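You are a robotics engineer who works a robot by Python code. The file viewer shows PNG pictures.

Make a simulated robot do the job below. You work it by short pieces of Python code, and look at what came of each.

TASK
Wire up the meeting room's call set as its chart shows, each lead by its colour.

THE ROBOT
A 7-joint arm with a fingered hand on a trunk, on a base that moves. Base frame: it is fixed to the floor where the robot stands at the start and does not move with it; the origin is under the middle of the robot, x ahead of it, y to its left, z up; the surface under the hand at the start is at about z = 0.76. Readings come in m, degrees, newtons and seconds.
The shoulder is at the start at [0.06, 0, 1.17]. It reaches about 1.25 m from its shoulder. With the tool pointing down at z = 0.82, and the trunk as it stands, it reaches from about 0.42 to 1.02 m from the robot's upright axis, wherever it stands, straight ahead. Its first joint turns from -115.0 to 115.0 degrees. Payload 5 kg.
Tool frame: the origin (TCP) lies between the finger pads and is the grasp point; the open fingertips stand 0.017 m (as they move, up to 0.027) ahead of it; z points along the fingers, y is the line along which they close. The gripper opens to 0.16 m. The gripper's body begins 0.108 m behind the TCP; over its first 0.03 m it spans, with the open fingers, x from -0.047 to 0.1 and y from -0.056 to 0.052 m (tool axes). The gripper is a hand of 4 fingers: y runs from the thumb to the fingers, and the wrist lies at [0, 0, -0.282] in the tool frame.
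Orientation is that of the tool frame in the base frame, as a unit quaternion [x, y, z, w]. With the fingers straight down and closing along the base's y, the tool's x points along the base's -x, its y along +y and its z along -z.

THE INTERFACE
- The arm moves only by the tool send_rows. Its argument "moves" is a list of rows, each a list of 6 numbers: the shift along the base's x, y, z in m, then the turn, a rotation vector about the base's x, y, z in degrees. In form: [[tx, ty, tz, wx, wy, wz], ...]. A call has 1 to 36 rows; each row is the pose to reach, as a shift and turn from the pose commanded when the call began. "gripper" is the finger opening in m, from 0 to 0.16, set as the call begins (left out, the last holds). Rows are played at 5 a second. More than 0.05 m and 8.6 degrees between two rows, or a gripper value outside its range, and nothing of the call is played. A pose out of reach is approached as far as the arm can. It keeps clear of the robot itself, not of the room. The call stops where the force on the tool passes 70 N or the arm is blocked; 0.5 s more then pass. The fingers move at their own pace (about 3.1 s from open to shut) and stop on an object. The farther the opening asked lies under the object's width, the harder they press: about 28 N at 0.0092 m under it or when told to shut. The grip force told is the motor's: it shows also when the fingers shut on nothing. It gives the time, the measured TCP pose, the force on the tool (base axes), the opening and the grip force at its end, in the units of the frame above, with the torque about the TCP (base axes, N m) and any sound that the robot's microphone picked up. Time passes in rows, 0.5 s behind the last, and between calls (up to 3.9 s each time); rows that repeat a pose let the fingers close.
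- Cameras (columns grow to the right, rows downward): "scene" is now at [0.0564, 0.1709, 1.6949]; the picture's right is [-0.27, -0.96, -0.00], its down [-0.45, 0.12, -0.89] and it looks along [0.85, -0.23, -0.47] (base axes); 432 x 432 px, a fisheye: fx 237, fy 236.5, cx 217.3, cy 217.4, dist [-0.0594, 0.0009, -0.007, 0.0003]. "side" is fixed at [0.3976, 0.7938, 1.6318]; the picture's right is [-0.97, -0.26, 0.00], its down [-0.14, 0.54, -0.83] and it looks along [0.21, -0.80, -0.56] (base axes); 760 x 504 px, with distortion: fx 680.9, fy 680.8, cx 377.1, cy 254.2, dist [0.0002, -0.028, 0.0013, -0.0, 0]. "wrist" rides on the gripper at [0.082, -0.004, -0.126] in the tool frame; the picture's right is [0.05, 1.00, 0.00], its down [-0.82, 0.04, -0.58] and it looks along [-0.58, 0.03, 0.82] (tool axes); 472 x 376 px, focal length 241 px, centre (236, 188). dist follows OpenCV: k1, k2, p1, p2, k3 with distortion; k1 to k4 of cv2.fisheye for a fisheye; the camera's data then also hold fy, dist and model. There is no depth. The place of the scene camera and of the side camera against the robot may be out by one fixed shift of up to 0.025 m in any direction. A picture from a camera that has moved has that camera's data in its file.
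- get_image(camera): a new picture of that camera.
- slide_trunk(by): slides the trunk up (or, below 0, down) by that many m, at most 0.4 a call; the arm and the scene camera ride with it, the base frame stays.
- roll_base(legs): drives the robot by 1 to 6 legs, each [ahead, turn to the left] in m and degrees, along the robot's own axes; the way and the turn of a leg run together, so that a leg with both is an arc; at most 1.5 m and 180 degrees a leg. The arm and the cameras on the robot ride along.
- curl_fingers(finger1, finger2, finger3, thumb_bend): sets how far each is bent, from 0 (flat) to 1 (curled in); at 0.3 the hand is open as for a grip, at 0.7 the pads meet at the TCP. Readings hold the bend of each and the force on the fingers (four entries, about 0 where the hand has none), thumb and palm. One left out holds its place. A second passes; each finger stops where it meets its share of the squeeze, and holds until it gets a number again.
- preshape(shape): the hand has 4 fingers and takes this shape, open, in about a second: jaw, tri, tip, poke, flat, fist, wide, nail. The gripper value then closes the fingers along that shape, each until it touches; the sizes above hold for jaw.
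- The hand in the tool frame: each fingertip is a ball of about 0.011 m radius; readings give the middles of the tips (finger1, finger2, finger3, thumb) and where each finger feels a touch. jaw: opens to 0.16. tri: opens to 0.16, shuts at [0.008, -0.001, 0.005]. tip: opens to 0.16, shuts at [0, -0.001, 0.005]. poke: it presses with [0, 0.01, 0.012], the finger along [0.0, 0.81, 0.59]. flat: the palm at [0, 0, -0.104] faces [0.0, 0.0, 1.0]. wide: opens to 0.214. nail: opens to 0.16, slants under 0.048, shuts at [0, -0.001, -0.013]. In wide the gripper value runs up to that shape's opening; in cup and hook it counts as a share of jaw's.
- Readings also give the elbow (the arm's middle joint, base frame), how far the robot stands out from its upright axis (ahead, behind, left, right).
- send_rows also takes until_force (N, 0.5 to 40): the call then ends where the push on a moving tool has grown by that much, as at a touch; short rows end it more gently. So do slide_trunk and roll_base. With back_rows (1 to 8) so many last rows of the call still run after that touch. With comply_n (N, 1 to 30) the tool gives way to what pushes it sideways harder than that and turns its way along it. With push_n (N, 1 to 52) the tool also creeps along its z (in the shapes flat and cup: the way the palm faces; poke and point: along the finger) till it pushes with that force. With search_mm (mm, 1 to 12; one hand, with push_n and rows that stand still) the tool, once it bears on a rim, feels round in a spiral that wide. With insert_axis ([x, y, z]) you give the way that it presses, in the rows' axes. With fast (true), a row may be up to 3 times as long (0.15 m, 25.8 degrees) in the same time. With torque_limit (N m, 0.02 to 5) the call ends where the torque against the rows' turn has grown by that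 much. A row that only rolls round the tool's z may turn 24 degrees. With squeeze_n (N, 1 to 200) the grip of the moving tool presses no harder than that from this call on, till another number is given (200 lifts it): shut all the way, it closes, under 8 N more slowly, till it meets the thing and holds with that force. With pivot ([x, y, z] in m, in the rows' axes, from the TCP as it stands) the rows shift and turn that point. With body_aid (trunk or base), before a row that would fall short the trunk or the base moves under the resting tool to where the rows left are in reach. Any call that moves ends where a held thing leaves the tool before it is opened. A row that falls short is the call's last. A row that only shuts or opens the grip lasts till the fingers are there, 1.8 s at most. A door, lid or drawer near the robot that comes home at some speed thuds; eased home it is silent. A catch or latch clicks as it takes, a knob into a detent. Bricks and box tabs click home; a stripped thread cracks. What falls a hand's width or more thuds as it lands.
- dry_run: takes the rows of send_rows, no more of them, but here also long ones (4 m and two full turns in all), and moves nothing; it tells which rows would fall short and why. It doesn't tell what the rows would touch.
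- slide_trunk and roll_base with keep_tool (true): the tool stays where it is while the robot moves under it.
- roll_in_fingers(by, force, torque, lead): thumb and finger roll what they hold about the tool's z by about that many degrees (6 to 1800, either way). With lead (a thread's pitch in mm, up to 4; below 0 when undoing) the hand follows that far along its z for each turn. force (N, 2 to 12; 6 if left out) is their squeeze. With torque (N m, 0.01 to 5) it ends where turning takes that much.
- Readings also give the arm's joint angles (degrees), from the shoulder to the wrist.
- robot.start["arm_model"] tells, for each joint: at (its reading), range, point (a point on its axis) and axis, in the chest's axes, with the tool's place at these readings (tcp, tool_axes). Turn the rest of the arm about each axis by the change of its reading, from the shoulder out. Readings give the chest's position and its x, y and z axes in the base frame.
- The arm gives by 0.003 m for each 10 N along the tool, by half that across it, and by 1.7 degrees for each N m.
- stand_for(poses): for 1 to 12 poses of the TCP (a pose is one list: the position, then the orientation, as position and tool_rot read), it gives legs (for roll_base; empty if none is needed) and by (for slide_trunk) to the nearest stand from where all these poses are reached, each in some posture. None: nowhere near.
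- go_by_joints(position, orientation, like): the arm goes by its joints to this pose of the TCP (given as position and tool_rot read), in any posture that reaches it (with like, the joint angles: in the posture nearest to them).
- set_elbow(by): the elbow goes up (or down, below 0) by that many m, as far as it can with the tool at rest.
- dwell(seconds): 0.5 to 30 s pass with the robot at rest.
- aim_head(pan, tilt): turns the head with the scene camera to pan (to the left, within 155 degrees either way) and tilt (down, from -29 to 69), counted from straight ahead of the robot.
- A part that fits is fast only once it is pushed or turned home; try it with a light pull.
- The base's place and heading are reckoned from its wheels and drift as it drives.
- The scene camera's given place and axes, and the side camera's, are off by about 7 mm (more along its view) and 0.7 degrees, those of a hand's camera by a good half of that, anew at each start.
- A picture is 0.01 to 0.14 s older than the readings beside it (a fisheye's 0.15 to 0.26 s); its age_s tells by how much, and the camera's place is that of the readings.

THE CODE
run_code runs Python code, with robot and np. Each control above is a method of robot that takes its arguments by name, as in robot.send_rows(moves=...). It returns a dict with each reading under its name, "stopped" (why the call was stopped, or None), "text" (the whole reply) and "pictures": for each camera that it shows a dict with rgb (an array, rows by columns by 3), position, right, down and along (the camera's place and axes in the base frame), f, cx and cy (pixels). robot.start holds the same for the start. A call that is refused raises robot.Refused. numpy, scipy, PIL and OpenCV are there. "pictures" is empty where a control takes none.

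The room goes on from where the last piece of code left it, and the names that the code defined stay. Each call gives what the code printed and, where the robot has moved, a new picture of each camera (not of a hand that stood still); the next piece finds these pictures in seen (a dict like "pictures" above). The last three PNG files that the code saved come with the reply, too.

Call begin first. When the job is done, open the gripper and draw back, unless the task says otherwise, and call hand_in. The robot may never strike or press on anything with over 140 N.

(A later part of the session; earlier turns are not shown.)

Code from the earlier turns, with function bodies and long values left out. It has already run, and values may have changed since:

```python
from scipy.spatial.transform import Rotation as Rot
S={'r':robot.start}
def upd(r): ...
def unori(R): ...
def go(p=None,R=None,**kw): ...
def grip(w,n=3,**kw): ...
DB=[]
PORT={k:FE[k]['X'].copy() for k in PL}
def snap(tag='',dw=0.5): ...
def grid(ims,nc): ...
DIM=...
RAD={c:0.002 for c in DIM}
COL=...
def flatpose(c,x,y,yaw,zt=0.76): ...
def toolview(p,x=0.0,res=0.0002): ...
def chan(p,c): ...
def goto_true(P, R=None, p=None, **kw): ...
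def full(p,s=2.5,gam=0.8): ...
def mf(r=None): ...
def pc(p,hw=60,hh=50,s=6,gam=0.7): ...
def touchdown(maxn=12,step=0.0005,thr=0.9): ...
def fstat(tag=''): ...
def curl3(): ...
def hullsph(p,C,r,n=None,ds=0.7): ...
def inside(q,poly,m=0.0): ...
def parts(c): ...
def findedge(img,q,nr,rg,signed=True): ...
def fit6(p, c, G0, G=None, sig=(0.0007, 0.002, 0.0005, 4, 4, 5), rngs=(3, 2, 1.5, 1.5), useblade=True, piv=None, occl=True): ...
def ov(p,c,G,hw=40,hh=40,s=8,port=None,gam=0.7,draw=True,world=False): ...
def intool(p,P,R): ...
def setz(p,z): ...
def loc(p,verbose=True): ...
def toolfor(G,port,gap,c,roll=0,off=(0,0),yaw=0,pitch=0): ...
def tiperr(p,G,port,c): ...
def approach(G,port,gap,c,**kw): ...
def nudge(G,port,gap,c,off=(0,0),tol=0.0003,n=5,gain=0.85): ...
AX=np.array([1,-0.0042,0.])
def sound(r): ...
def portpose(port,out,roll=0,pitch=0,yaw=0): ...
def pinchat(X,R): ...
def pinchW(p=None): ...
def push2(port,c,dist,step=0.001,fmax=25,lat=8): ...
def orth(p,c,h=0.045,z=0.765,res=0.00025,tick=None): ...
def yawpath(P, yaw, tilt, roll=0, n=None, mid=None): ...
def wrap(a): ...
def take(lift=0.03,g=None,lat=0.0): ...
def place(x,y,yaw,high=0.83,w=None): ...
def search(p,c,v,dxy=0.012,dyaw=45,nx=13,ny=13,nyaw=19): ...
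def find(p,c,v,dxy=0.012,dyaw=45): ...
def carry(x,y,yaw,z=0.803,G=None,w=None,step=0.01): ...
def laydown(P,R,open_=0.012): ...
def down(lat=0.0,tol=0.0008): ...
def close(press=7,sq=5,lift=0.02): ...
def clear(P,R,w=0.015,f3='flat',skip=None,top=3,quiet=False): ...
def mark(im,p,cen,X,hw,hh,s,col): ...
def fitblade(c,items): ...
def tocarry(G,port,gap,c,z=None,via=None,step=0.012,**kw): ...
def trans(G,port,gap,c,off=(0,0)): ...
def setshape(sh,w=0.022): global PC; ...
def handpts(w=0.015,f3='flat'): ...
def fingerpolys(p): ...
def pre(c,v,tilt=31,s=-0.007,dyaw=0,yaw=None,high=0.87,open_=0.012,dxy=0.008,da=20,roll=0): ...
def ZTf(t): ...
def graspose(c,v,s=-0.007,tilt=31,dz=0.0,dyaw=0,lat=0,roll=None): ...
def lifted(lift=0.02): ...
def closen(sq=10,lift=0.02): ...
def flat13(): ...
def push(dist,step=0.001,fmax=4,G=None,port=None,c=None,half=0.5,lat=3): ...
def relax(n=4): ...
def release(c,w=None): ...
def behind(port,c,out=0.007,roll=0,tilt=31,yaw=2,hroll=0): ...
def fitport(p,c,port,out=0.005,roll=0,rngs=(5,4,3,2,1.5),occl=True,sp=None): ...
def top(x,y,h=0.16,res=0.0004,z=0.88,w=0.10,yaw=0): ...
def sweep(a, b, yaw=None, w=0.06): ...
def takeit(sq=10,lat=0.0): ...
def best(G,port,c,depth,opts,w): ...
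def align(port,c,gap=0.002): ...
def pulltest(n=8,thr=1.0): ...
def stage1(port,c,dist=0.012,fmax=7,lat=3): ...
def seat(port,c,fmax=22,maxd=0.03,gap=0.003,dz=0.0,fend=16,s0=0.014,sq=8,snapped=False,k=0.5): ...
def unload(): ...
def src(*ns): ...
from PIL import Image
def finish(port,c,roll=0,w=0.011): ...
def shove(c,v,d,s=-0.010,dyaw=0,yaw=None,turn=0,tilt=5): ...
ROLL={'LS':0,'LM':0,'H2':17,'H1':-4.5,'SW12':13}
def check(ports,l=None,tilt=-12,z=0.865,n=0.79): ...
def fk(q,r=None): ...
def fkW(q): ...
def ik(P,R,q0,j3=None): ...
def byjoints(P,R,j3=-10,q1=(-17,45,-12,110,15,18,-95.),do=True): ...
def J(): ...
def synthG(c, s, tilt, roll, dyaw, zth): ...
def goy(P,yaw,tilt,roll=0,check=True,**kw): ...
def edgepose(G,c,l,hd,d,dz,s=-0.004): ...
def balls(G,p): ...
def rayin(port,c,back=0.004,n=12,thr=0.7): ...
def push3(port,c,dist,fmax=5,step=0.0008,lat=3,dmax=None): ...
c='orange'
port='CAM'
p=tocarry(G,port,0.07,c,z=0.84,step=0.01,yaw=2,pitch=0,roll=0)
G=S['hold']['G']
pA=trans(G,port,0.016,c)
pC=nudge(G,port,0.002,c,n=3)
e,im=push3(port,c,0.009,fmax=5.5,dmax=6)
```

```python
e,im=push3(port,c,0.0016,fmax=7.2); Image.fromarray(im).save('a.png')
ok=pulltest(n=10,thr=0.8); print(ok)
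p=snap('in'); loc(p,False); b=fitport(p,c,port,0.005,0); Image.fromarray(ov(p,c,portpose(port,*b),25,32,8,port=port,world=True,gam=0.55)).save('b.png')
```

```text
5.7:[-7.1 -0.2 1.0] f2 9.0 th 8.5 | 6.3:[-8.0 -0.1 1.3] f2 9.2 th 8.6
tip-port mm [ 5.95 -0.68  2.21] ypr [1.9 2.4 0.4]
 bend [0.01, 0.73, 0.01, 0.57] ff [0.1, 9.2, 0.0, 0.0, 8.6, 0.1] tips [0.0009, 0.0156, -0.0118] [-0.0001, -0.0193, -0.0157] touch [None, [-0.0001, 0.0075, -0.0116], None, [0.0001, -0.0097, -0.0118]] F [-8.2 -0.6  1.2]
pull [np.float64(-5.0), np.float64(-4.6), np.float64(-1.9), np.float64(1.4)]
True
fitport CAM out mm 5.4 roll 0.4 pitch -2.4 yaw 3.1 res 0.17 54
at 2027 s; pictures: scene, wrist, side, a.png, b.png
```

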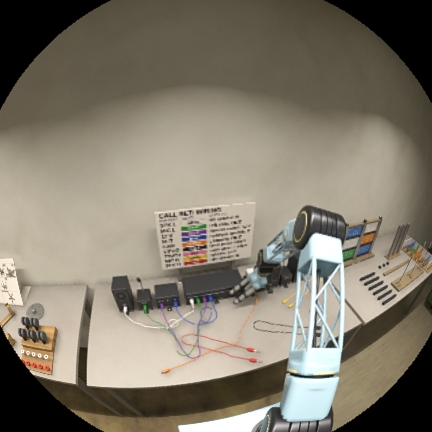

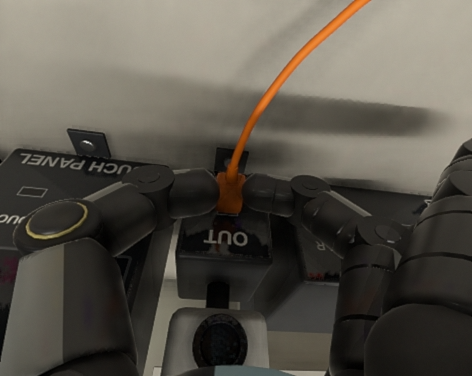

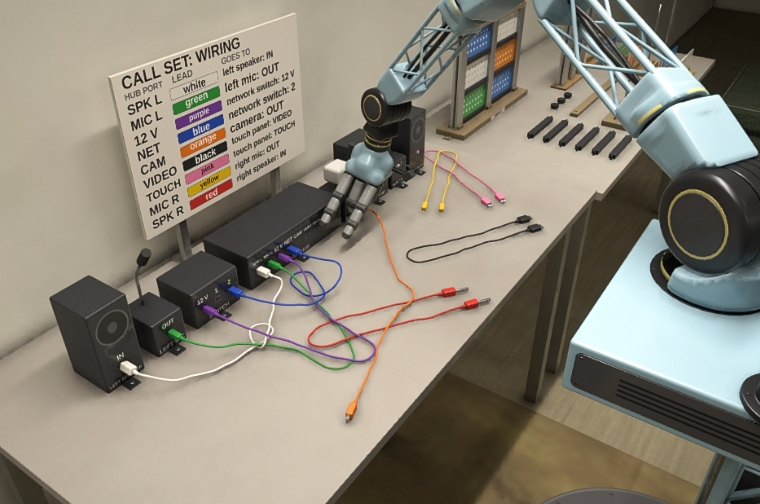

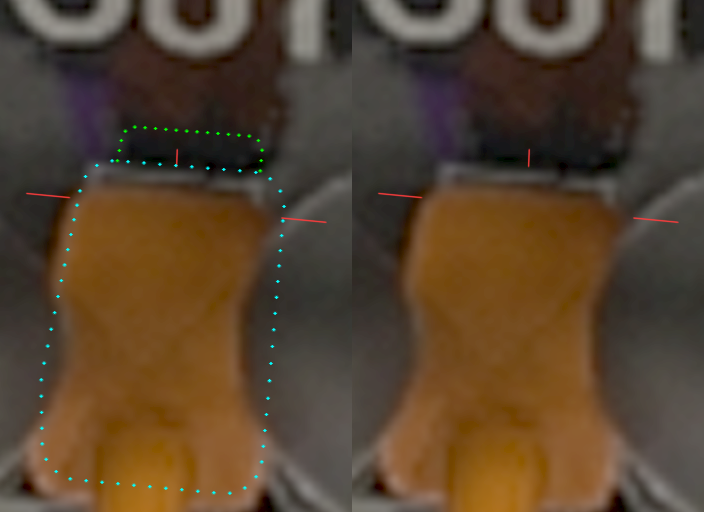

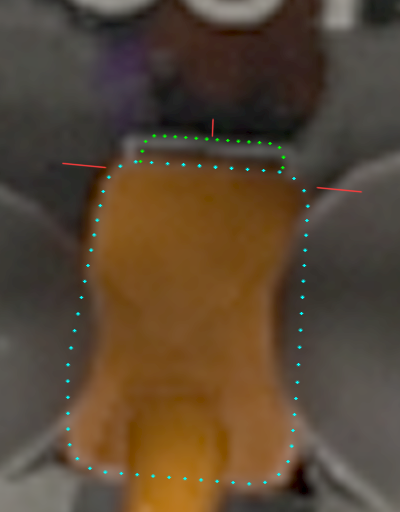

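```python
release(c,DIM[c][1]+0.007)
im=behind(port,c,0.005,roll=0); Image.fromarray(im).save('b.png'); J()
```

```text
open bend [0.01, 0.7, 0.02, 0.54] ff [0.0, 0.0, 0.0, 0.0, 0.1, 0.0] tips [0.0, 0.0223, -0.0117] [0.0003, -0.025, -0.0139] touch None F [-0.1 -0.1 -0. ]
loc 9 shift [ 0.34  0.92 -0.26] res 0.07 ['H6', 'H7', 'L_H7', 'L_CAM', 'TPT', 'N3_-1', 'N4_-1', 'N5_-1', 'N5_1']
fitport CAM out mm 4.4 roll 0.4 pitch 1.8 yaw -6.5 res 0.26 59
joints [38.2, 51.4, 19.7, 103.9, -11.3, -0.9, -109.9]
at 2041 s; pictures: scene, wrist, side, b.png
```

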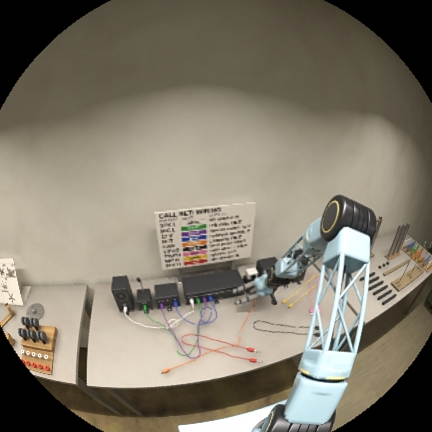

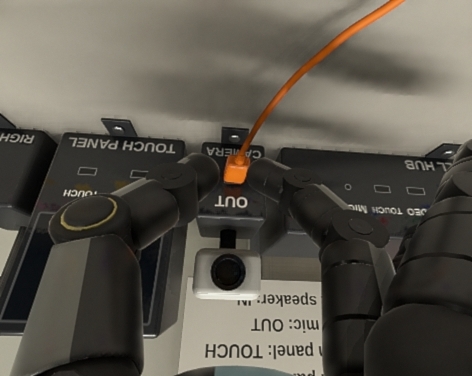

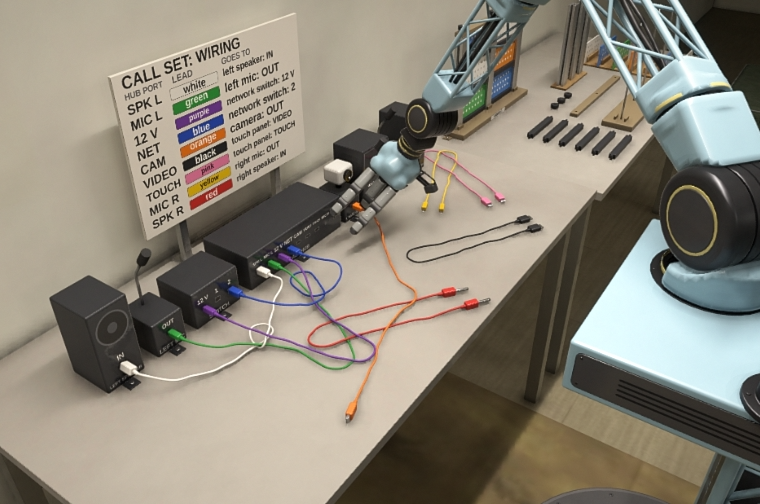

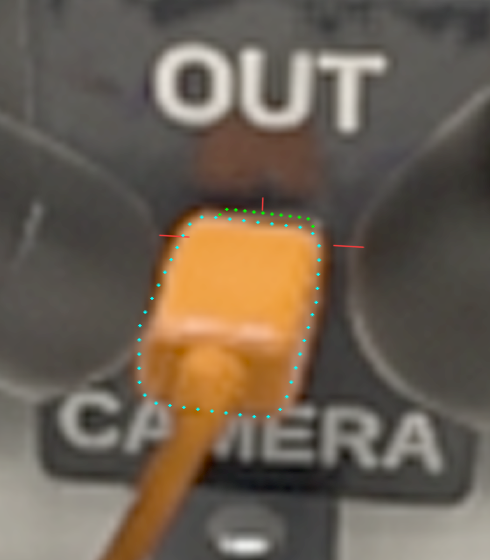

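```python
def regrip(port,c,s0=0.0088,sq=10,pyaw=0.0):
    b,R,p=[S['beh'][k_] for k_ in('b','R','p')]
    Pp,Rp=portpose(port,b[0],b[1],b[2]*0.5,b[3]*0.8); X0=Pp+Rp.apply([-0.028-s0-0.0015,0,0])
    Pp,Rp=portpose(port,b[0],0,0,pyaw); X1=Pp+Rp.apply([-0.028-s0,0,0])
    goto_true(pinchat(X0+[0,0,0.012],R),step=0.006,p=p,quiet=True); goto_true(pinchat(X0,R),step=0.004,hold=2,p=p,quiet=True)
    grip(0.010,2,squeeze_n=sq)
    for it in range(4):
        p=snap('str'); loc(p,False); e=pinchW(p)-X1
        if abs(e).max()<0.0005: break
        go(S['cmd'][0]-0.9*e,step=0.002,hold=2,quiet=True)
    print('e',(e*1000).round(1),mf().round(1)); fstat('caged')
    grip(0.0,2,squeeze_n=sq); upd(robot.dwell(seconds=1.0)); fstat('on relief'); flat13()
    p=snap('str'); loc(p,False); b=fitport(p,c,port,b[0],0); G=intool(p,*portpose(port,*b)); S['hold']=dict(c=c,G0=G,G=G,held=True); balls(G,p)
    return ov(p,c,G,30,35,8,port=port,gam=0.6)
im=regrip(port,c); Image.fromarray(im).save('a.png')
```

```text
e [-0.3  0.1  0.5] [-1.9 -0.1  0.1]
caged bend [0.03, 0.69, 0.05, 0.67] ff [0.1, 1.3, 0.1, 0.0, 0.9, 0.1] tips [0.0, 0.0127, 0.0061] [0.0004, -0.0171, 0.0043] touch [None, [-0.005, 0.0073, 0.0089], None, [-0.0072, -0.0086, 0.0074]] F [-1.9 -0.1  0.1]
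on relief bend [0.15, 0.7, 0.24, 0.68] ff [0.0, 6.7, 0.0, 0.0, 7.5, 0.0] tips [0.0006, 0.0101, 0.0052] [0.0, -0.0147, 0.0035] touch [None, [-0.0035, 0.0029, 0.007], None, [-0.0069, -0.008, 0.0069]] F [-2.1 -0.5 -0.2]
flat bend [0.02, 0.7, 0.02, 0.68] ff [0.0, 6.6, 0.1, 0.0, 7.5, 0.1] tips [0.0006, 0.0101, 0.0052] [0.0, -0.0147, 0.0035] touch [None, [-0.0024, 0.0029, 0.0068], None, [-0.0063, -0.0078, 0.0075]] F [-2.5 -0.7 -0.2]
fitport CAM out mm 3.6 roll -2.4 pitch -1.0 yaw 0.7 res 0.09 33
balls from rear centre (mm) [-10.7  10.4   0.1] [-11.1 -14.4   0.6] hand vs plug ytr [ 1.3 32.1  2.2]
at 2055 s; pictures: scene, wrist, side, a.png
```

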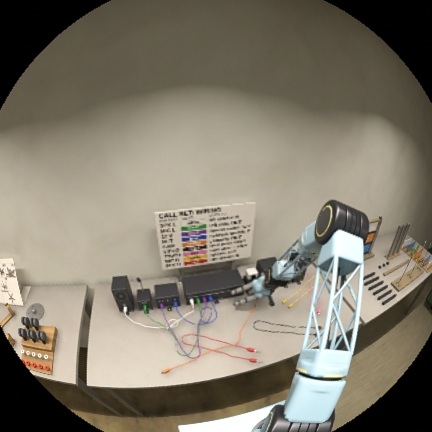

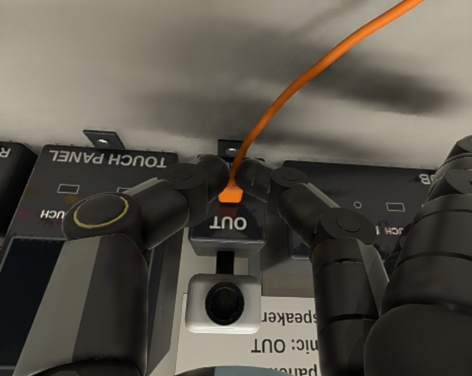

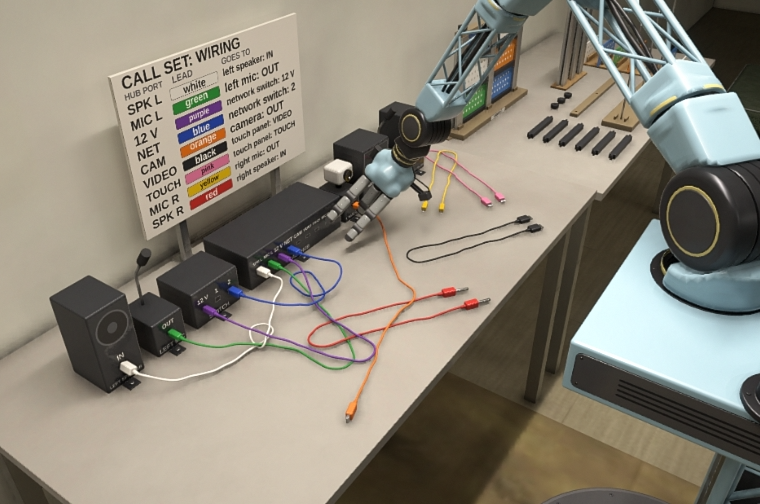

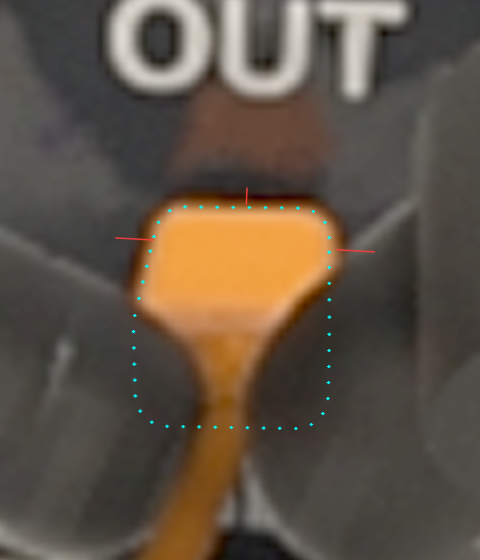

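```python
def pullout(n,step=0.0008):
    for k in range(n):
        r=go(S['cmd'][0]-AX*step,hold=4,quiet=True); f=mf(); ff=r['finger forces']; t=r.get('touch') or [None]*4; tp=r['fingertips']
        print('%.1f F[%.1f %.1f %.1f] f2 %.1f th %.1f gap %.1f'%((pinchW()[0]-PORT[port][0])*1000,*f,ff[1],ff[4],(tp[1][1]-tp[3][1])*1000),t[1],t[3],r['stopped'])
        if r['stopped']: break
pullout(5)
p=snap('str'); loc(p,False); b=fitport(p,c,port,0.004,0); G=intool(p,*portpose(port,*b)); balls(G,p)
Image.fromarray(ov(p,c,G,30,35,8,port=port,gam=0.6)).save('a.png')
```

```text
-43.0 F[1.4 -0.6 -0.2] f2 5.6 th 6.3 gap 24.8 [-0.0018, 0.0024, 0.0054] [-0.0049, -0.0072, 0.0076] None
-43.1 F[2.7 -0.7 -0.1] f2 5.3 th 6.2 gap 24.8 [-0.0019, 0.0027, 0.0057] [-0.0051, -0.0075, 0.0075] None
-43.8 F[1.0 -0.2 0.3] f2 6.3 th 6.3 gap 24.2 [-0.0029, 0.003, 0.0059] [-0.0037, -0.0075, 0.006] None
-45.9 F[0.1 -0.3 -0.1] f2 6.4 th 6.4 gap 24.2 [-0.0036, 0.0028, 0.0062] [-0.004, -0.0069, 0.0071] None
-45.9 F[-0.3 -0.4 -0.1] f2 6.4 th 6.4 gap 24.2 [-0.0031, 0.0028, 0.0066] [-0.0033, -0.0071, 0.0071] None
fitport CAM out mm 6.9 roll -1.4 pitch 0.4 yaw -0.4 res 0.09 31
balls from rear centre (mm) [-11.2   9.1   0.7] [-11.1 -15.1   1.8] hand vs plug ytr [ 2.5 30.7  1.3]
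at 2061 s; pictures: scene, wrist, side, a.png
```

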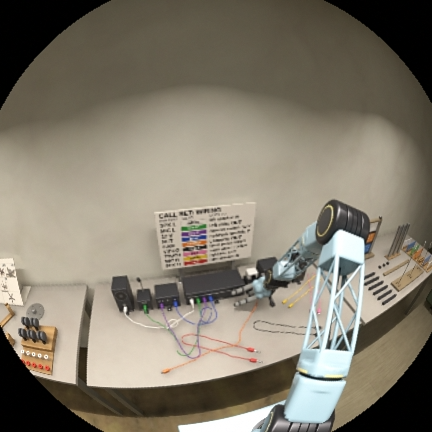

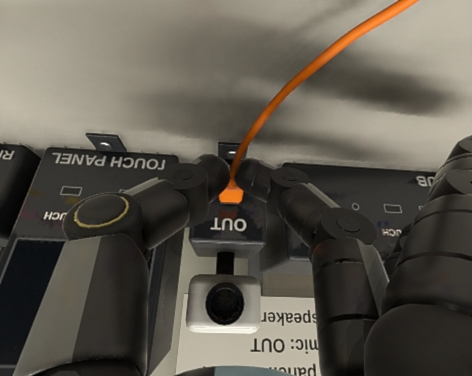

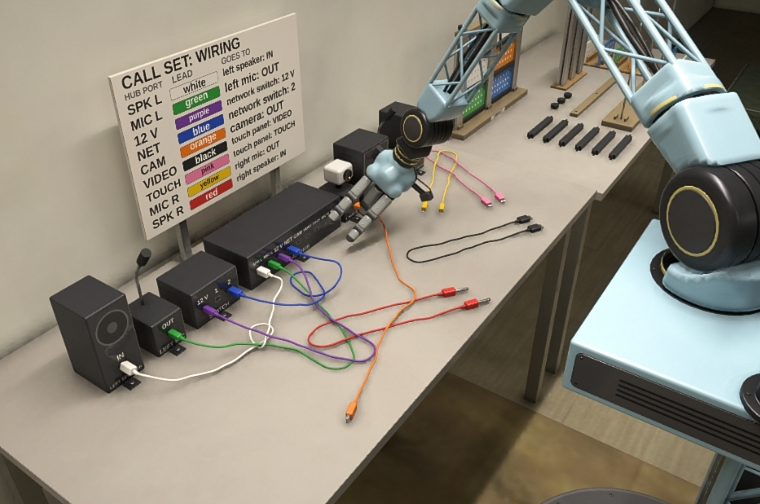

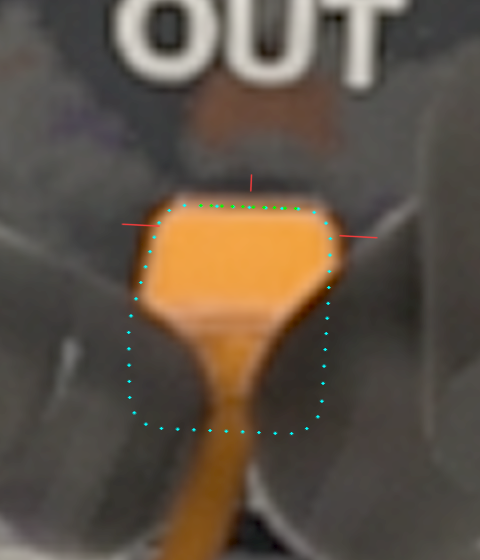

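```python
p0=DB[-1]; S['hold']['G']=S['hold']['G0']=G
go(S['cmd'][0]-AX*0.008,step=0.001,hold=2,quiet=True); fstat(); p1=snap('str')
upd(robot.dwell(seconds=6)); fstat(); p2=snap('str')
piv=np.array([-0.0385,0,0])
for x in (p0,p1,p2):
    Gx=fit6(x,c,G,(G[0],G[1]*Rot.from_rotvec([0.3,0.2,0.2],degrees=True)),sig=(0.0004,0.001,0.0005,5,8,8),useblade=False)
Image.fromarray(np.hstack([ov(x,c,G,30,35,8,gam=0.8) for x in (p0,p1,p2)])).save('a.png')
```

```text
bend [0.02, 0.7, 0.02, 0.68] ff [0.1, 6.6, 0.0, 0.0, 6.1, 0.1] tips [0.0006, 0.0101, 0.0052] [0.0004, -0.0141, 0.0033] touch [None, [-0.0025, 0.0028, 0.0069], None, [-0.0043, -0.0062, 0.0056]] F [-0.3 -0.1 -0.2]
 bend [0.02, 0.7, 0.02, 0.68] ff [0.0, 6.7, 0.0, 0.1, 6.2, 0.1] tips [0.0006, 0.0101, 0.0052] [0.0004, -0.0141, 0.0033] touch [None, [-0.0023, 0.0035, 0.0067], None, [-0.0038, -0.0063, 0.0065]] F [-0.1  0.1 -0.1]
fit6 d(mm) [ 0.   -0.17 -0.01] rot(r,p,y) [-0.4 -0.1  0.4] res 0.07 n 31 0
fit6 d(mm) [ 0.01 -0.18 -0.01] rot(r,p,y) [-0.5 -0.5  0.7] res 0.15 n 33 0
fit6 d(mm) [-0.01 -0.18 -0.01] rot(r,p,y) [-0.9 -0.5  0.8] res 0.11 n 32 0
at 2070 s; pictures: scene, wrist, side, a.png
```

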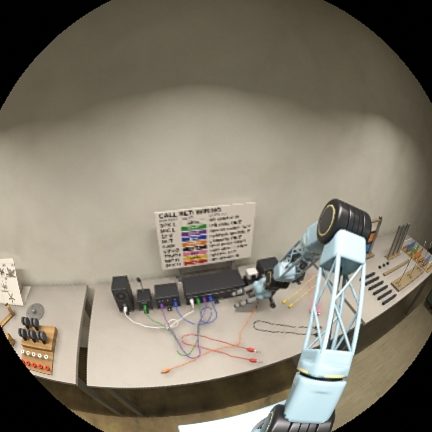

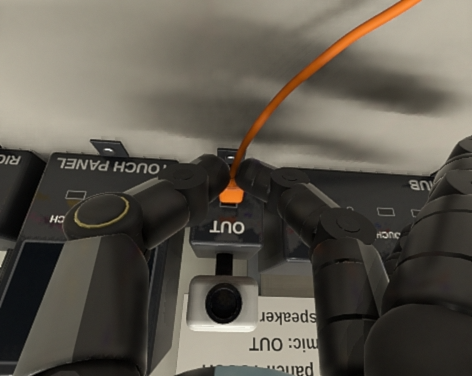

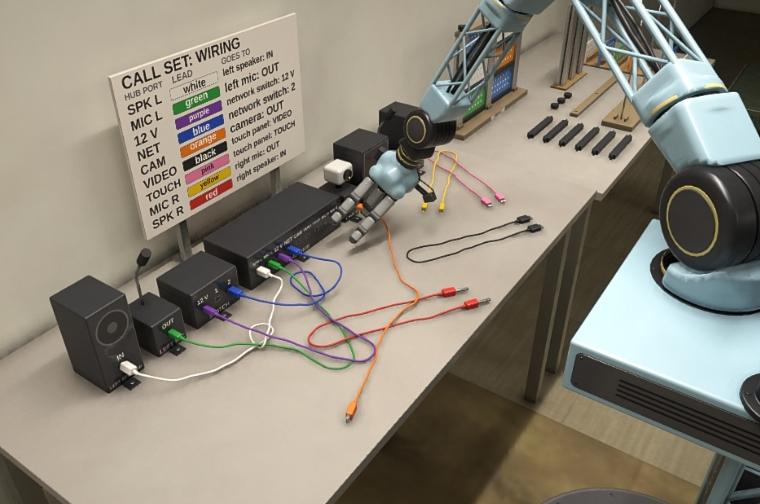

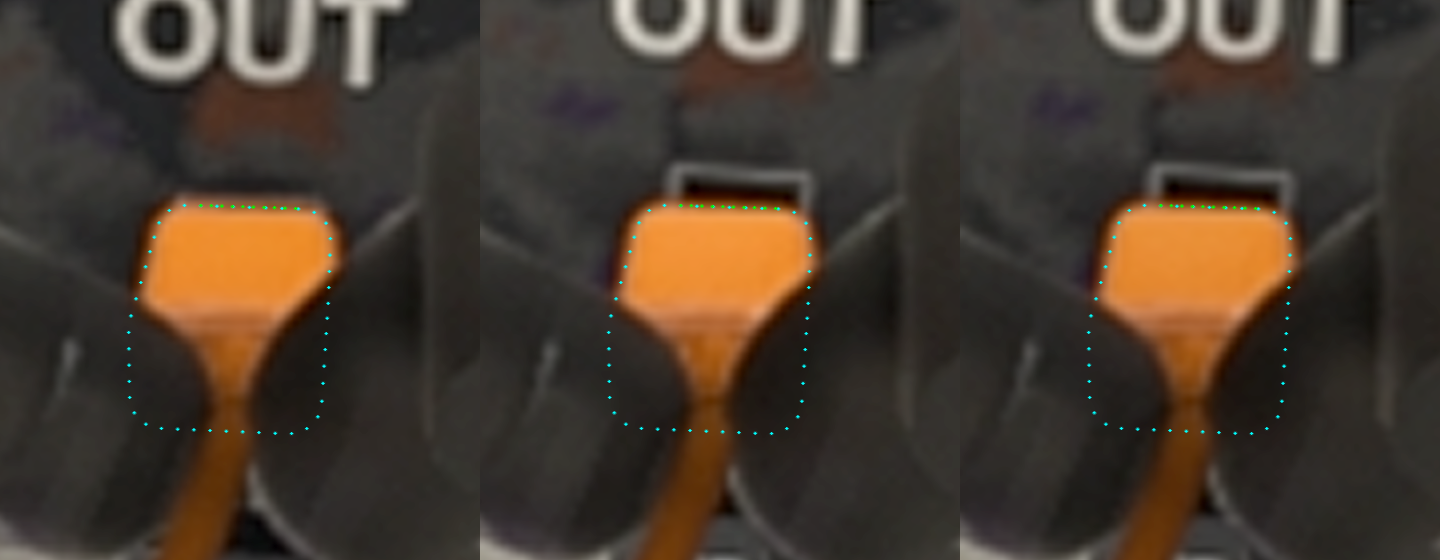

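```python
def transfer(port,c,G,yaw=0.0):
    P,R=toolfor(G,port,0.02,c,yaw=yaw); clear(*toolfor(G,port,-0.0087,c,yaw=yaw),0.002,skip=port,top=3)
    r=go(S['cmd'][0]+[-0.025,0,0.012],step=0.005,quiet=True); r=go(S['cmd'][0]+[-0.005,0,0.018],step=0.006,quiet=True)
    if r['stopped']: raise Exception(r['stopped'])
    r=go(P+[-0.015,0,0.03],R,step=0.01,astep=2,quiet=True)
    if r['stopped']: raise Exception(r['stopped'])
    r=go(P+[0,0,0.001],R,step=0.005,hold=3,quiet=True); fstat('carried'); J()
    p=snap('hold'); loc(p); G=fit6(p,c,G,(G[0],G[1]*Rot.from_rotvec([0.3,0.2,0.2],degrees=True)),sig=(0.0004,0.001,0.0005,5,8,8),useblade=False); S['hold']['G']=G; tiperr(p,G,port,c)
    pB=trans(G,port,0.006,c); pC=nudge(G,port,0.002,c,n=3)
    return grid([ov(x,c,G,22,32,8,port=port,draw=d,gam=0.7) for x,d in((p,1),(pB,1),(pC,1),(pC,0))],4)
port='H5'; im=transfer(port,c,Gx); Image.fromarray(im).save('a.png')
```

```text
clearance mm [('relH4:f2', np.float64(1.5)), ('plugH4:f2', np.float64(5.1)), ('HUB:f3', np.float64(14.1))]
carried bend [0.02, 0.7, 0.02, 0.68] ff [0.0, 6.3, 0.0, 0.0, 5.9, 0.1] tips [0.0006, 0.0101, 0.0052] [0.0004, -0.0141, 0.0033] touch [None, [-0.0029, 0.0032, 0.0056], None, [-0.0032, -0.006, 0.0052]] F [-0.1 -0.1 -0.3]
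joints [14.7, 49.0, 10.3, 112.1, 3.0, -10.1, -103.7]
loc 4 shift [-0.49  0.35 -0.08] res 0.07 ['L_H4', 'H5', 'L_H5', 'L_H6']
fit6 d(mm) [-0.04 -0.18 -0.02] rot(r,p,y) [1.2 0.1 0.2] res 0.09 n 32 0
tip-port mm [-19.64  -1.95   0.09] ypr [-0.2 -0.1  1. ]
tip-port mm [-5.74  0.84 -0.03] ypr [-0.2 -0.1  1. ]
tip-port mm [-2.66  0.07  0.22] ypr [-0.2 -0.2  1. ]
at 2083 s; pictures: scene, wrist, side, a.png
```

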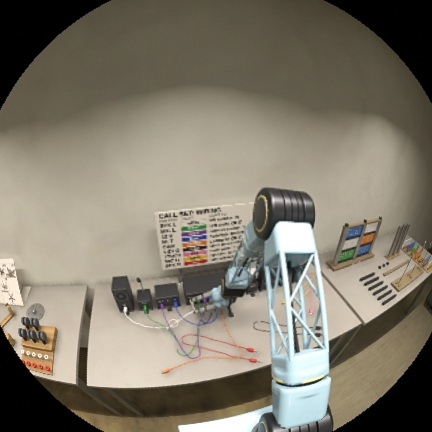

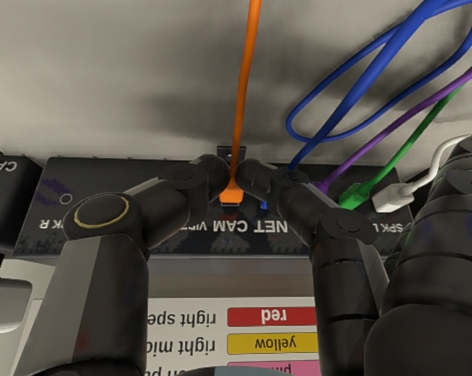

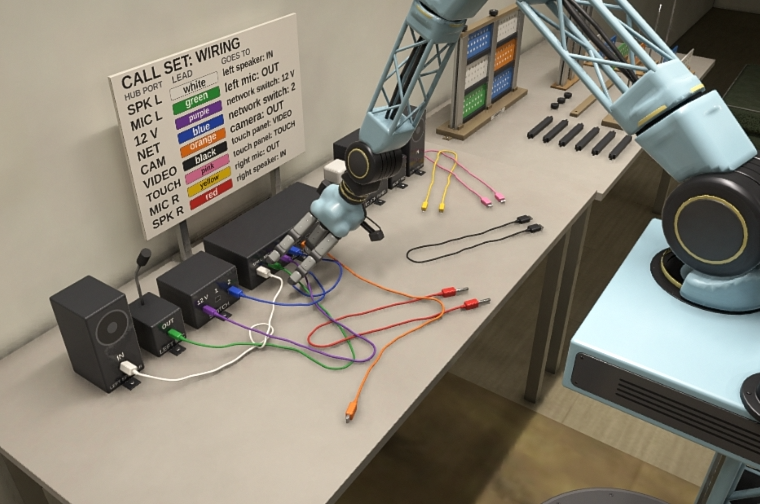

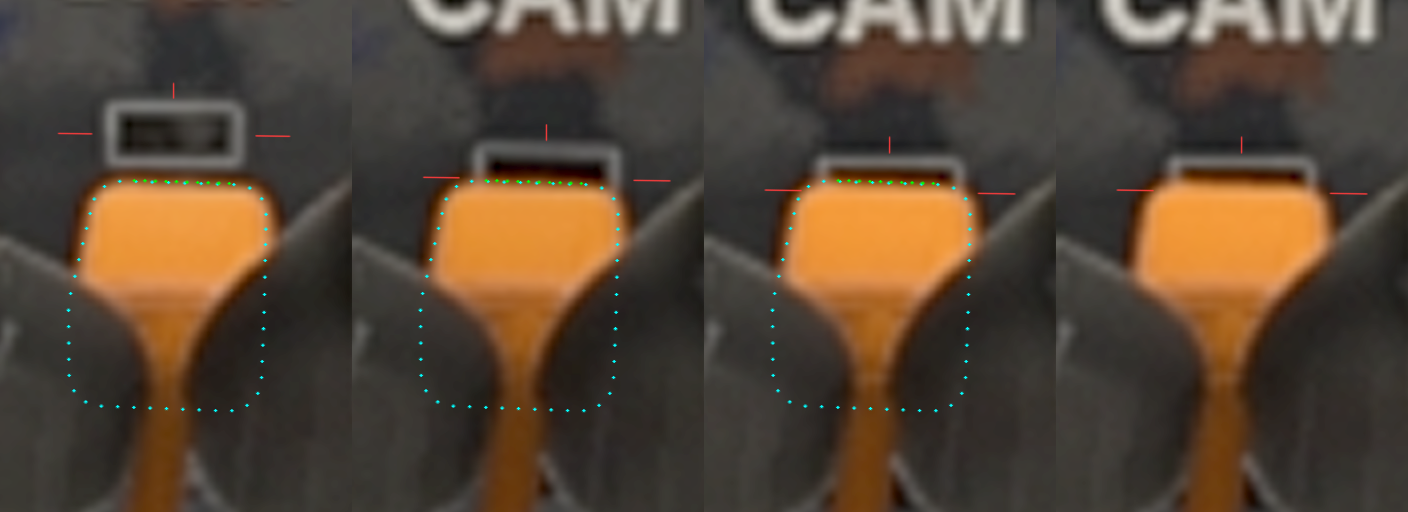

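```python
def home(port,c,fmax=21,fend=16,maxd=0.02,snapped=False):
    out=[]; trav=0; n_after=0; f=mf()
    while trav<maxd:
        st=0.001; give=np.r_[0,np.where(abs(f[1:])>0.6,np.clip(f[1:]*0.0003,-0.0006,0.0006),0)]
        r=go(S['cmd'][0]+AX*st+give,hold=4,quiet=True); trav+=st; f=mf(); snd=sound(r); ff=r['finger forces']; x=(pinchW()-PORT[port])*1000
        out.append('%.0f:[%.1f %.1f %.1f]%s%s'%(x[0],*f,' F3 %.1f'%ff[2] if ff[2]>0.4 else '',snd or ''))
        if snd: snapped=True
        if snapped: n_after+=1
        if (snapped and (-f[0]>fend and n_after>=3)) or -f[0]>fmax or np.hypot(f[1],f[2])>6 or r['stopped'] or ff[2]>3 or x[0]>-32: break
    print(' | '.join(out)); fstat('end'); p1=snap('str'); loc(p1,False); print('pinch',((pinchW(p1)-PORT[port])*1000).round(1))
    return snapped,pc(p1,50,45,5)
e,im=push3(port,c,0.010,fmax=5,dmax=6); Image.fromarray(im).save('a.png')
if e[0]>0.0028:
    sn,im=home(port,c); print(sn); Image.fromarray(im).save('b.png')
```

```text
-2.5:[0.3 0.3 -0.3] f2 6.2 th 5.7 | -2.3:[-0.0 -0.1 0.1] f2 6.1 th 5.8 | 0.6:[-0.2 -0.1 -0.3] f2 6.2 th 5.9 | 1.1:[0.1 0.2 0.0] f2 6.2 th 5.7 | 1.1:[-0.2 0.2 -0.3] f2 6.2 th 5.8 | 1.9:[-1.4 -0.2 -0.1] f2 6.3 th 6.4 | 2.4:[-2.5 -0.1 0.1] f2 6.6 th 6.5 | 2.6:[-3.2 0.1 0.2] f2 6.8 th 6.5 | 3.3:[-4.5 0.3 -0.0] f2 7.7 th 6.5 | 4.4:[-5.8 0.0 -0.2] f2 8.0 th 7.1
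tip-port mm [ 4.17 -0.56  0.34] ypr [-0.2 -0.3  1. ]
 bend [0.02, 0.7, 0.02, 0.68] ff [0.0, 7.8, 0.0, 0.0, 7.2, 0.0] tips [0.0006, 0.0101, 0.0052] [0.0004, -0.0141, 0.0033] touch [None, [-0.0027, 0.0042, 0.0082], None, [-0.0043, -0.0062, 0.0065]] F [-5.6 -0.1  0.1]
-43:[-6.0 -0.1 -0.0] | -41:[-7.3 0.1 0.1] | -41:[-8.5 -0.3 0.1] | -41:[-10.1 -0.2 0.1] | -40:[-11.3 -0.3 0.2] | -38:[-9.4 -0.4 0.1] | -38:[-8.9 -0.3 -0.2] | -38:[-9.4 -0.2 0.1] | -35:[-9.8 0.4 0.1]['heard: snap'] | -35:[-12.7 0.9 -0.3] | -35:[-12.0 1.0 -0.1] | -36:[-15.3 0.6 -0.6] | -36:[-17.7 0.9 -0.0]
end bend [0.02, 0.7, 0.0, 0.68] ff [0.0, 10.9, 0.0, 0.0, 12.0, 0.0] tips [0.0006, 0.0101, 0.0052] [0.0004, -0.0141, 0.0033] touch [None, [-0.0036, 0.0049, 0.0074], None, [-0.0048, -0.0072, 0.0072]] F [-17.7   0.9  -0. ]
pinch [-36.   -0.2  -0.5]
True
at 2109 s; pictures: scene, wrist, side, a.png, b.png
```

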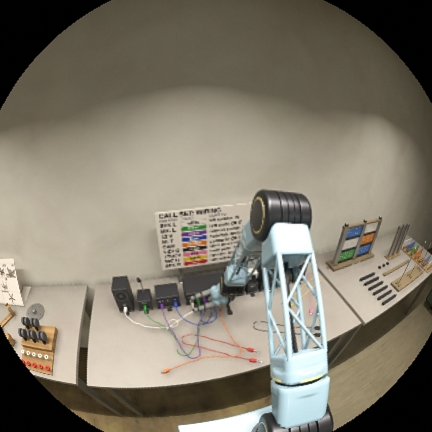

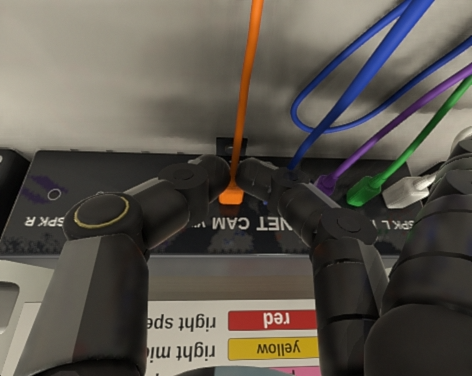

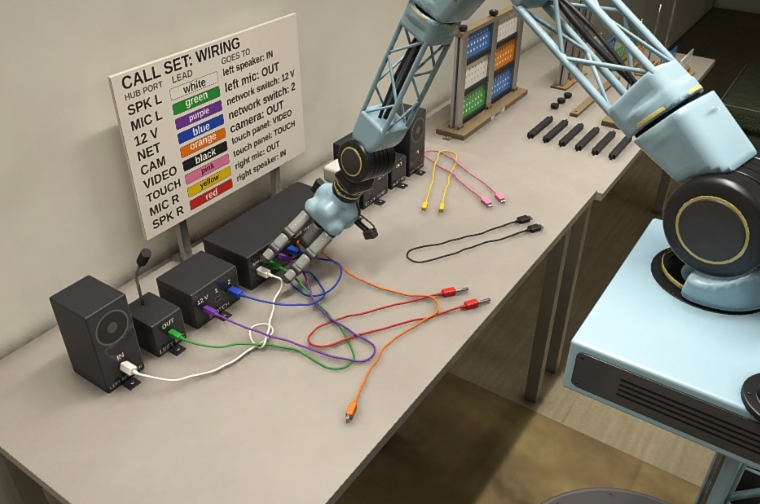

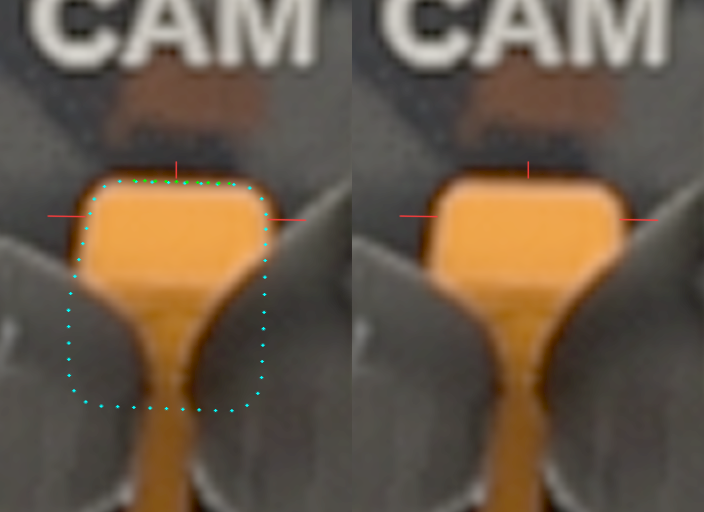

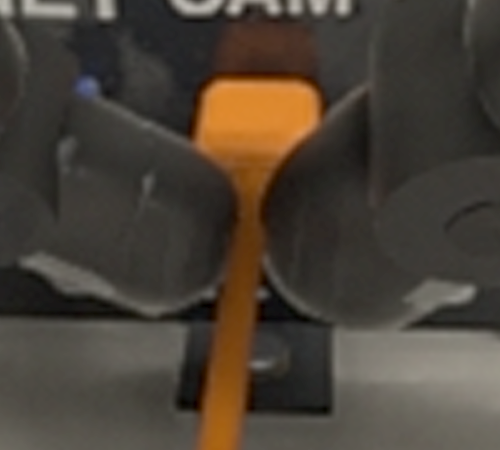

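```python
im=finish(port,c,0); ROLL['H5']=0
im=check(['H3','H4','H5'],l=-0.03); Image.fromarray(im).save('a.png')
goy([0.66,0.1,0.89],0,0,0,quiet=True)
p,o=top(0.50,0.24,h=0.15,res=0.0004,z=0.88,w=0.12); Image.fromarray(o).save('b.png'); J()
```

```text
fitport H5 out mm -0.6 roll 1.1 pitch -1.8 yaw 0.3 res 0.11 76
loc 4 shift [-0.59  0.36 -0.01] res 0.07 ['L_H2', 'L_H3', 'L_H4', 'L_H5']
fitport H3 out mm 0.5 roll 25.2 pitch -0.3 yaw -0.1 res 0.16 62
fitport H4 out mm 1.1 roll 0.8 pitch -0.0 yaw -3.2 res 0.1 70
fitport H5 out mm -0.1 roll 0.7 pitch -0.1 yaw 1.0 res 0.16 77
joints [-31.7, 30.9, -3.6, 128.3, 5.6, 21.1, -66.4]
at 2121 s; pictures: scene, wrist, side, a.png, b.png
```

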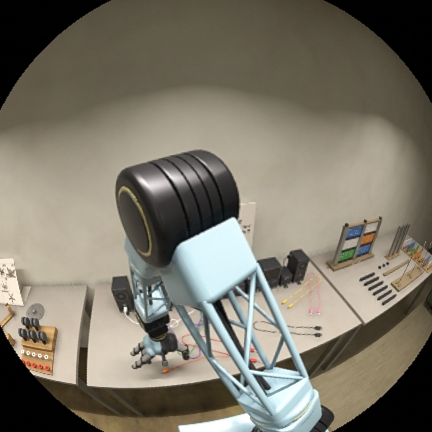

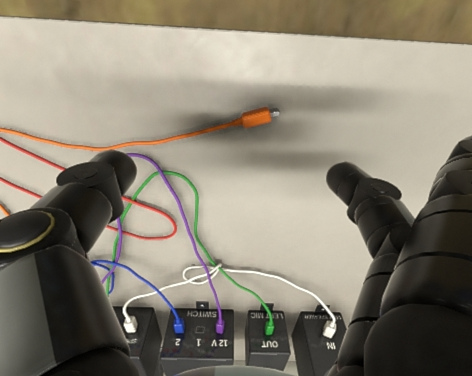

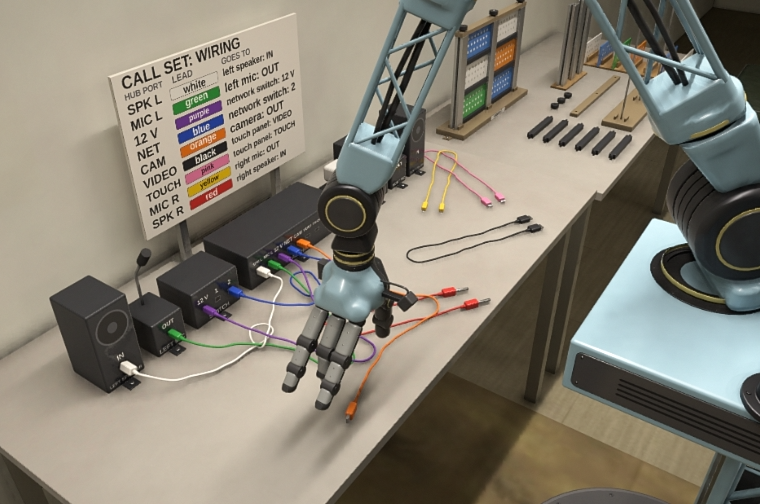

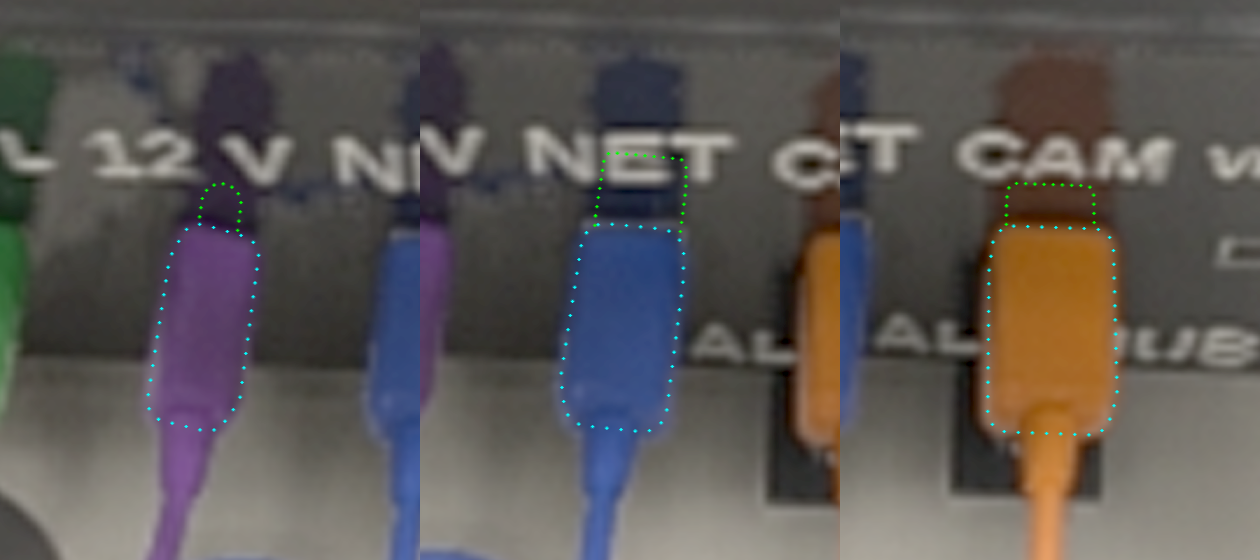

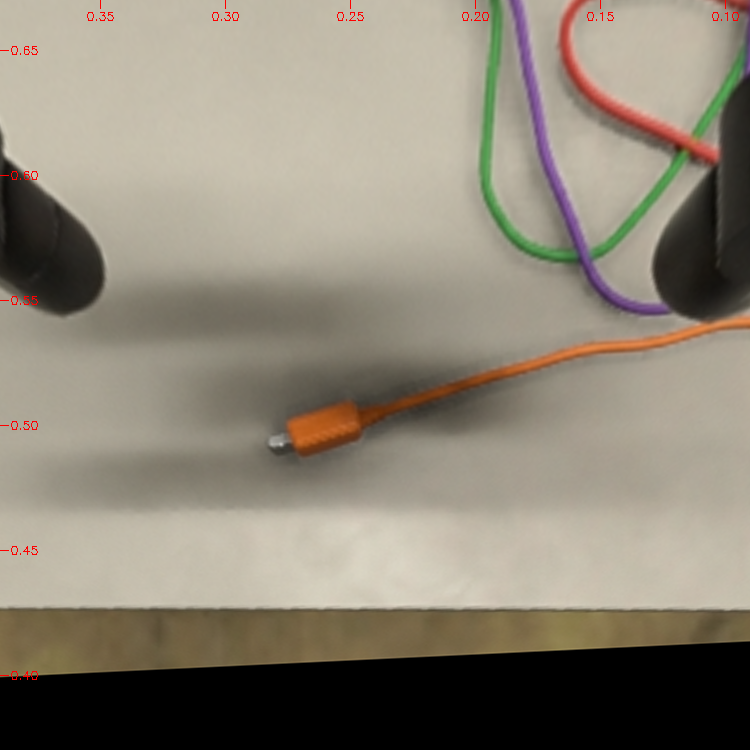

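```python
m=np.array([0.4985,0.259]); d=np.array([np.cos(np.radians(14)),np.sin(np.radians(14))])
goy([0.49,0.25,0.86],104,0,0,quiet=True,gripper=0.02)
sweep(m-d*0.027,m+d*0.002,yaw=104,w=0.02); J()
goy([0.505,0.25,0.83],100,5,0,quiet=True,gripper=0.07,hold=1); p=snap('top')
vA,e,n=find(p,c,(0.512,0.275,100),0.015,25); print(vA,e,n)
Image.fromarray(ov(p,c,flatpose(c,*vA),50,45,8,world=True)).save('a.png')
```

```text
touchdown 5 [0.4468 0.2452 0.7807] [-0.14 -0.15  1.69] [0.0, 0.1, 0.1, 0.0, 1.2, 0.0] [None, None, None, [-0.0009, -0.0249, 0.0195]]
 t 2137.2 stop None p [0.4751 0.2518 0.7801] ytr [103.9   0.    2.8] F [-0.4 -0.1  0.1] M [0.   0.02 0.01] w 0.0196 gf 0.0
joints [-14.3, 38.3, 19.2, 128.0, -32.3, 21.0, -133.2]
[  0.5128   0.2805 102.2068] 0.09014113040338702 43
at 2140 s; pictures: scene, wrist, side, a.png
```

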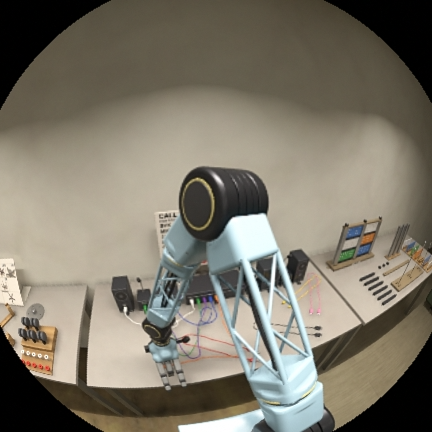

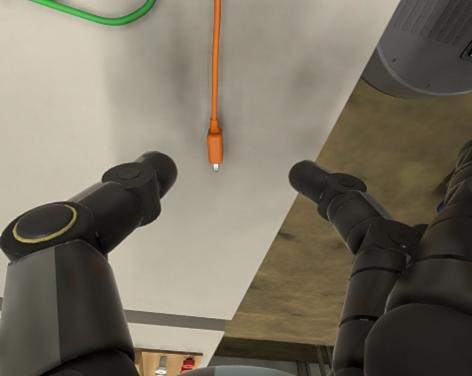

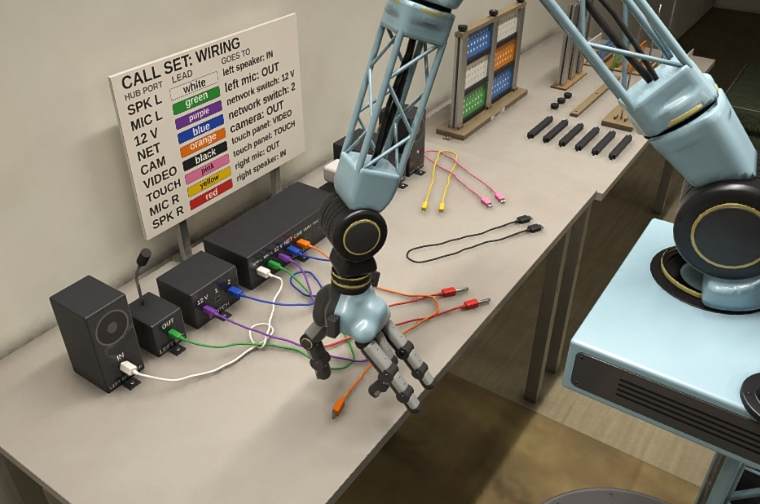

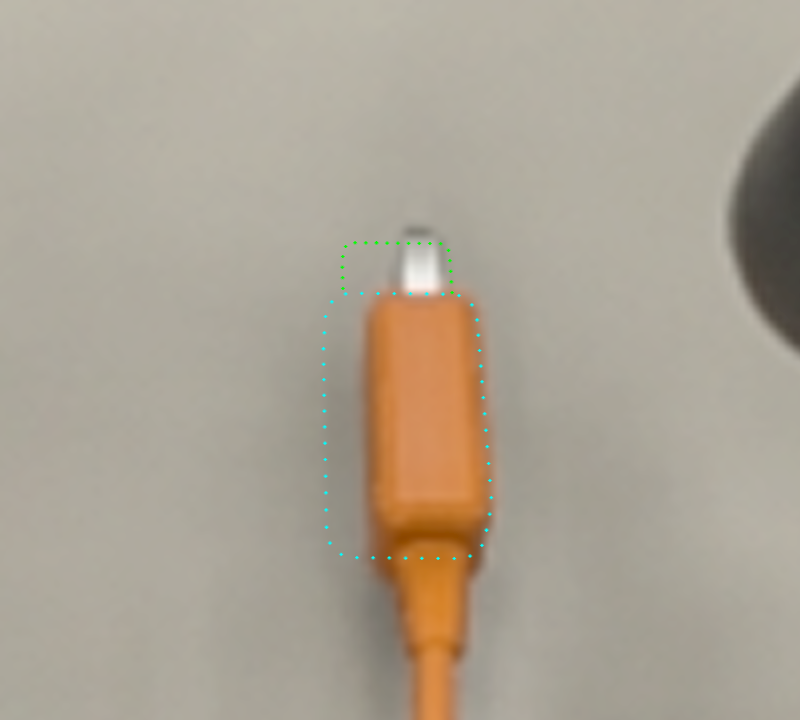

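```python
def standing(c):
    k=c+'_s'; d=DIM[c]; DIM[k]=[d[0],d[2],d[1],d[3],d[5],d[4],0]; RAD[k]=RAD[c]; COL[k]=COL[c]; return k
cs=standing('orange'); vs,e,n=find(p,cs,vA,0.006,10); print(vs,e,n)
im=pre(cs,vs,tilt=4,s=-0.011,open_=0.011,roll=1,yaw=102,high=0.82); down()
grip(0.0,1,squeeze_n=6); upd(robot.dwell(seconds=1.5)); im=lifted(0.016); Image.fromarray(im).save('a.png')
G=S['hold']['G']; flat13()
def rolled(G,k,v,roll,z):
    Rp=Rot.from_euler('ZYX',[v[2],0,roll],degrees=True); R=Rp*G[1].inv(); return np.array([v[0],v[1],z])-R.apply(G[0]),R
def lowest(P,R,w):
    H=handpts(w); X=P+R.apply(np.array([h[1] for h in H])); z=X[:,2]-np.array([h[2] for h in H]); return H[z.argmin()][0],round((z.min()-0.76)*1000,1)
for ro in (45,52): print(lowest(*rolled(G,cs,vs,ro,0.78),0.024))
```

```text
[  0.5157   0.278  100.5623] 0.3709149233785105 80
pre [  0.5141   0.2794 102.2854] 0.27 80 w 0.0241
clearance mm [('relSW12:th', np.float64(237.1)), ('relLM:th', np.float64(237.4))]
touchdown 6 [0.5183 0.2626 0.7796] [-0.06 -0.46  2.89] [0.1, 0.1, 0.0, 0.1, 3.5, 0.1] [None, None, None, [0.0079, -0.0274, 0.019]]
down [  0.5151   0.2789 101.7253] 0.35 80 s -10.8 lat -0.1 h 6.3
lift bend [0.27, 0.68, 0.24, 0.68] ff [0.0, 5.3, 0.0, 0.1, 5.4, 0.0] tips [-0.0003, 0.0142, 0.0062] [0.0004, -0.0165, 0.0044] touch [None, [-0.0001, 0.0058, 0.0062], None, [-0.0005, -0.0056, 0.0047]] F [ 0.3 -0.1  0.2]
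fit6 d(mm) [ 0.26  0.59 -0.82] rot(r,p,y) [ 0.7 -1.8  0.6] res 0.21 n 50 27
balls from rear centre (mm) [10.7 13.6  6. ] [ 10.5 -17.1   7.6] hand vs plug ytr [-0.3  2.1  0.3]
flat bend [0.01, 0.68, 0.02, 0.68] ff [0.0, 5.4, 0.0, 0.1, 5.4, 0.0] tips [-0.0003, 0.0142, 0.0062] [0.0004, -0.0165, 0.0044] touch [None, [0.0001, 0.0057, 0.0059], None, [0.0004, -0.0059, 0.0047]] F [ 0.4  0.2 -0.2]
('th', np.float64(-4.6))
('th', np.float64(-7.4))
at 2164 s; pictures: scene, wrist, side, a.png
```

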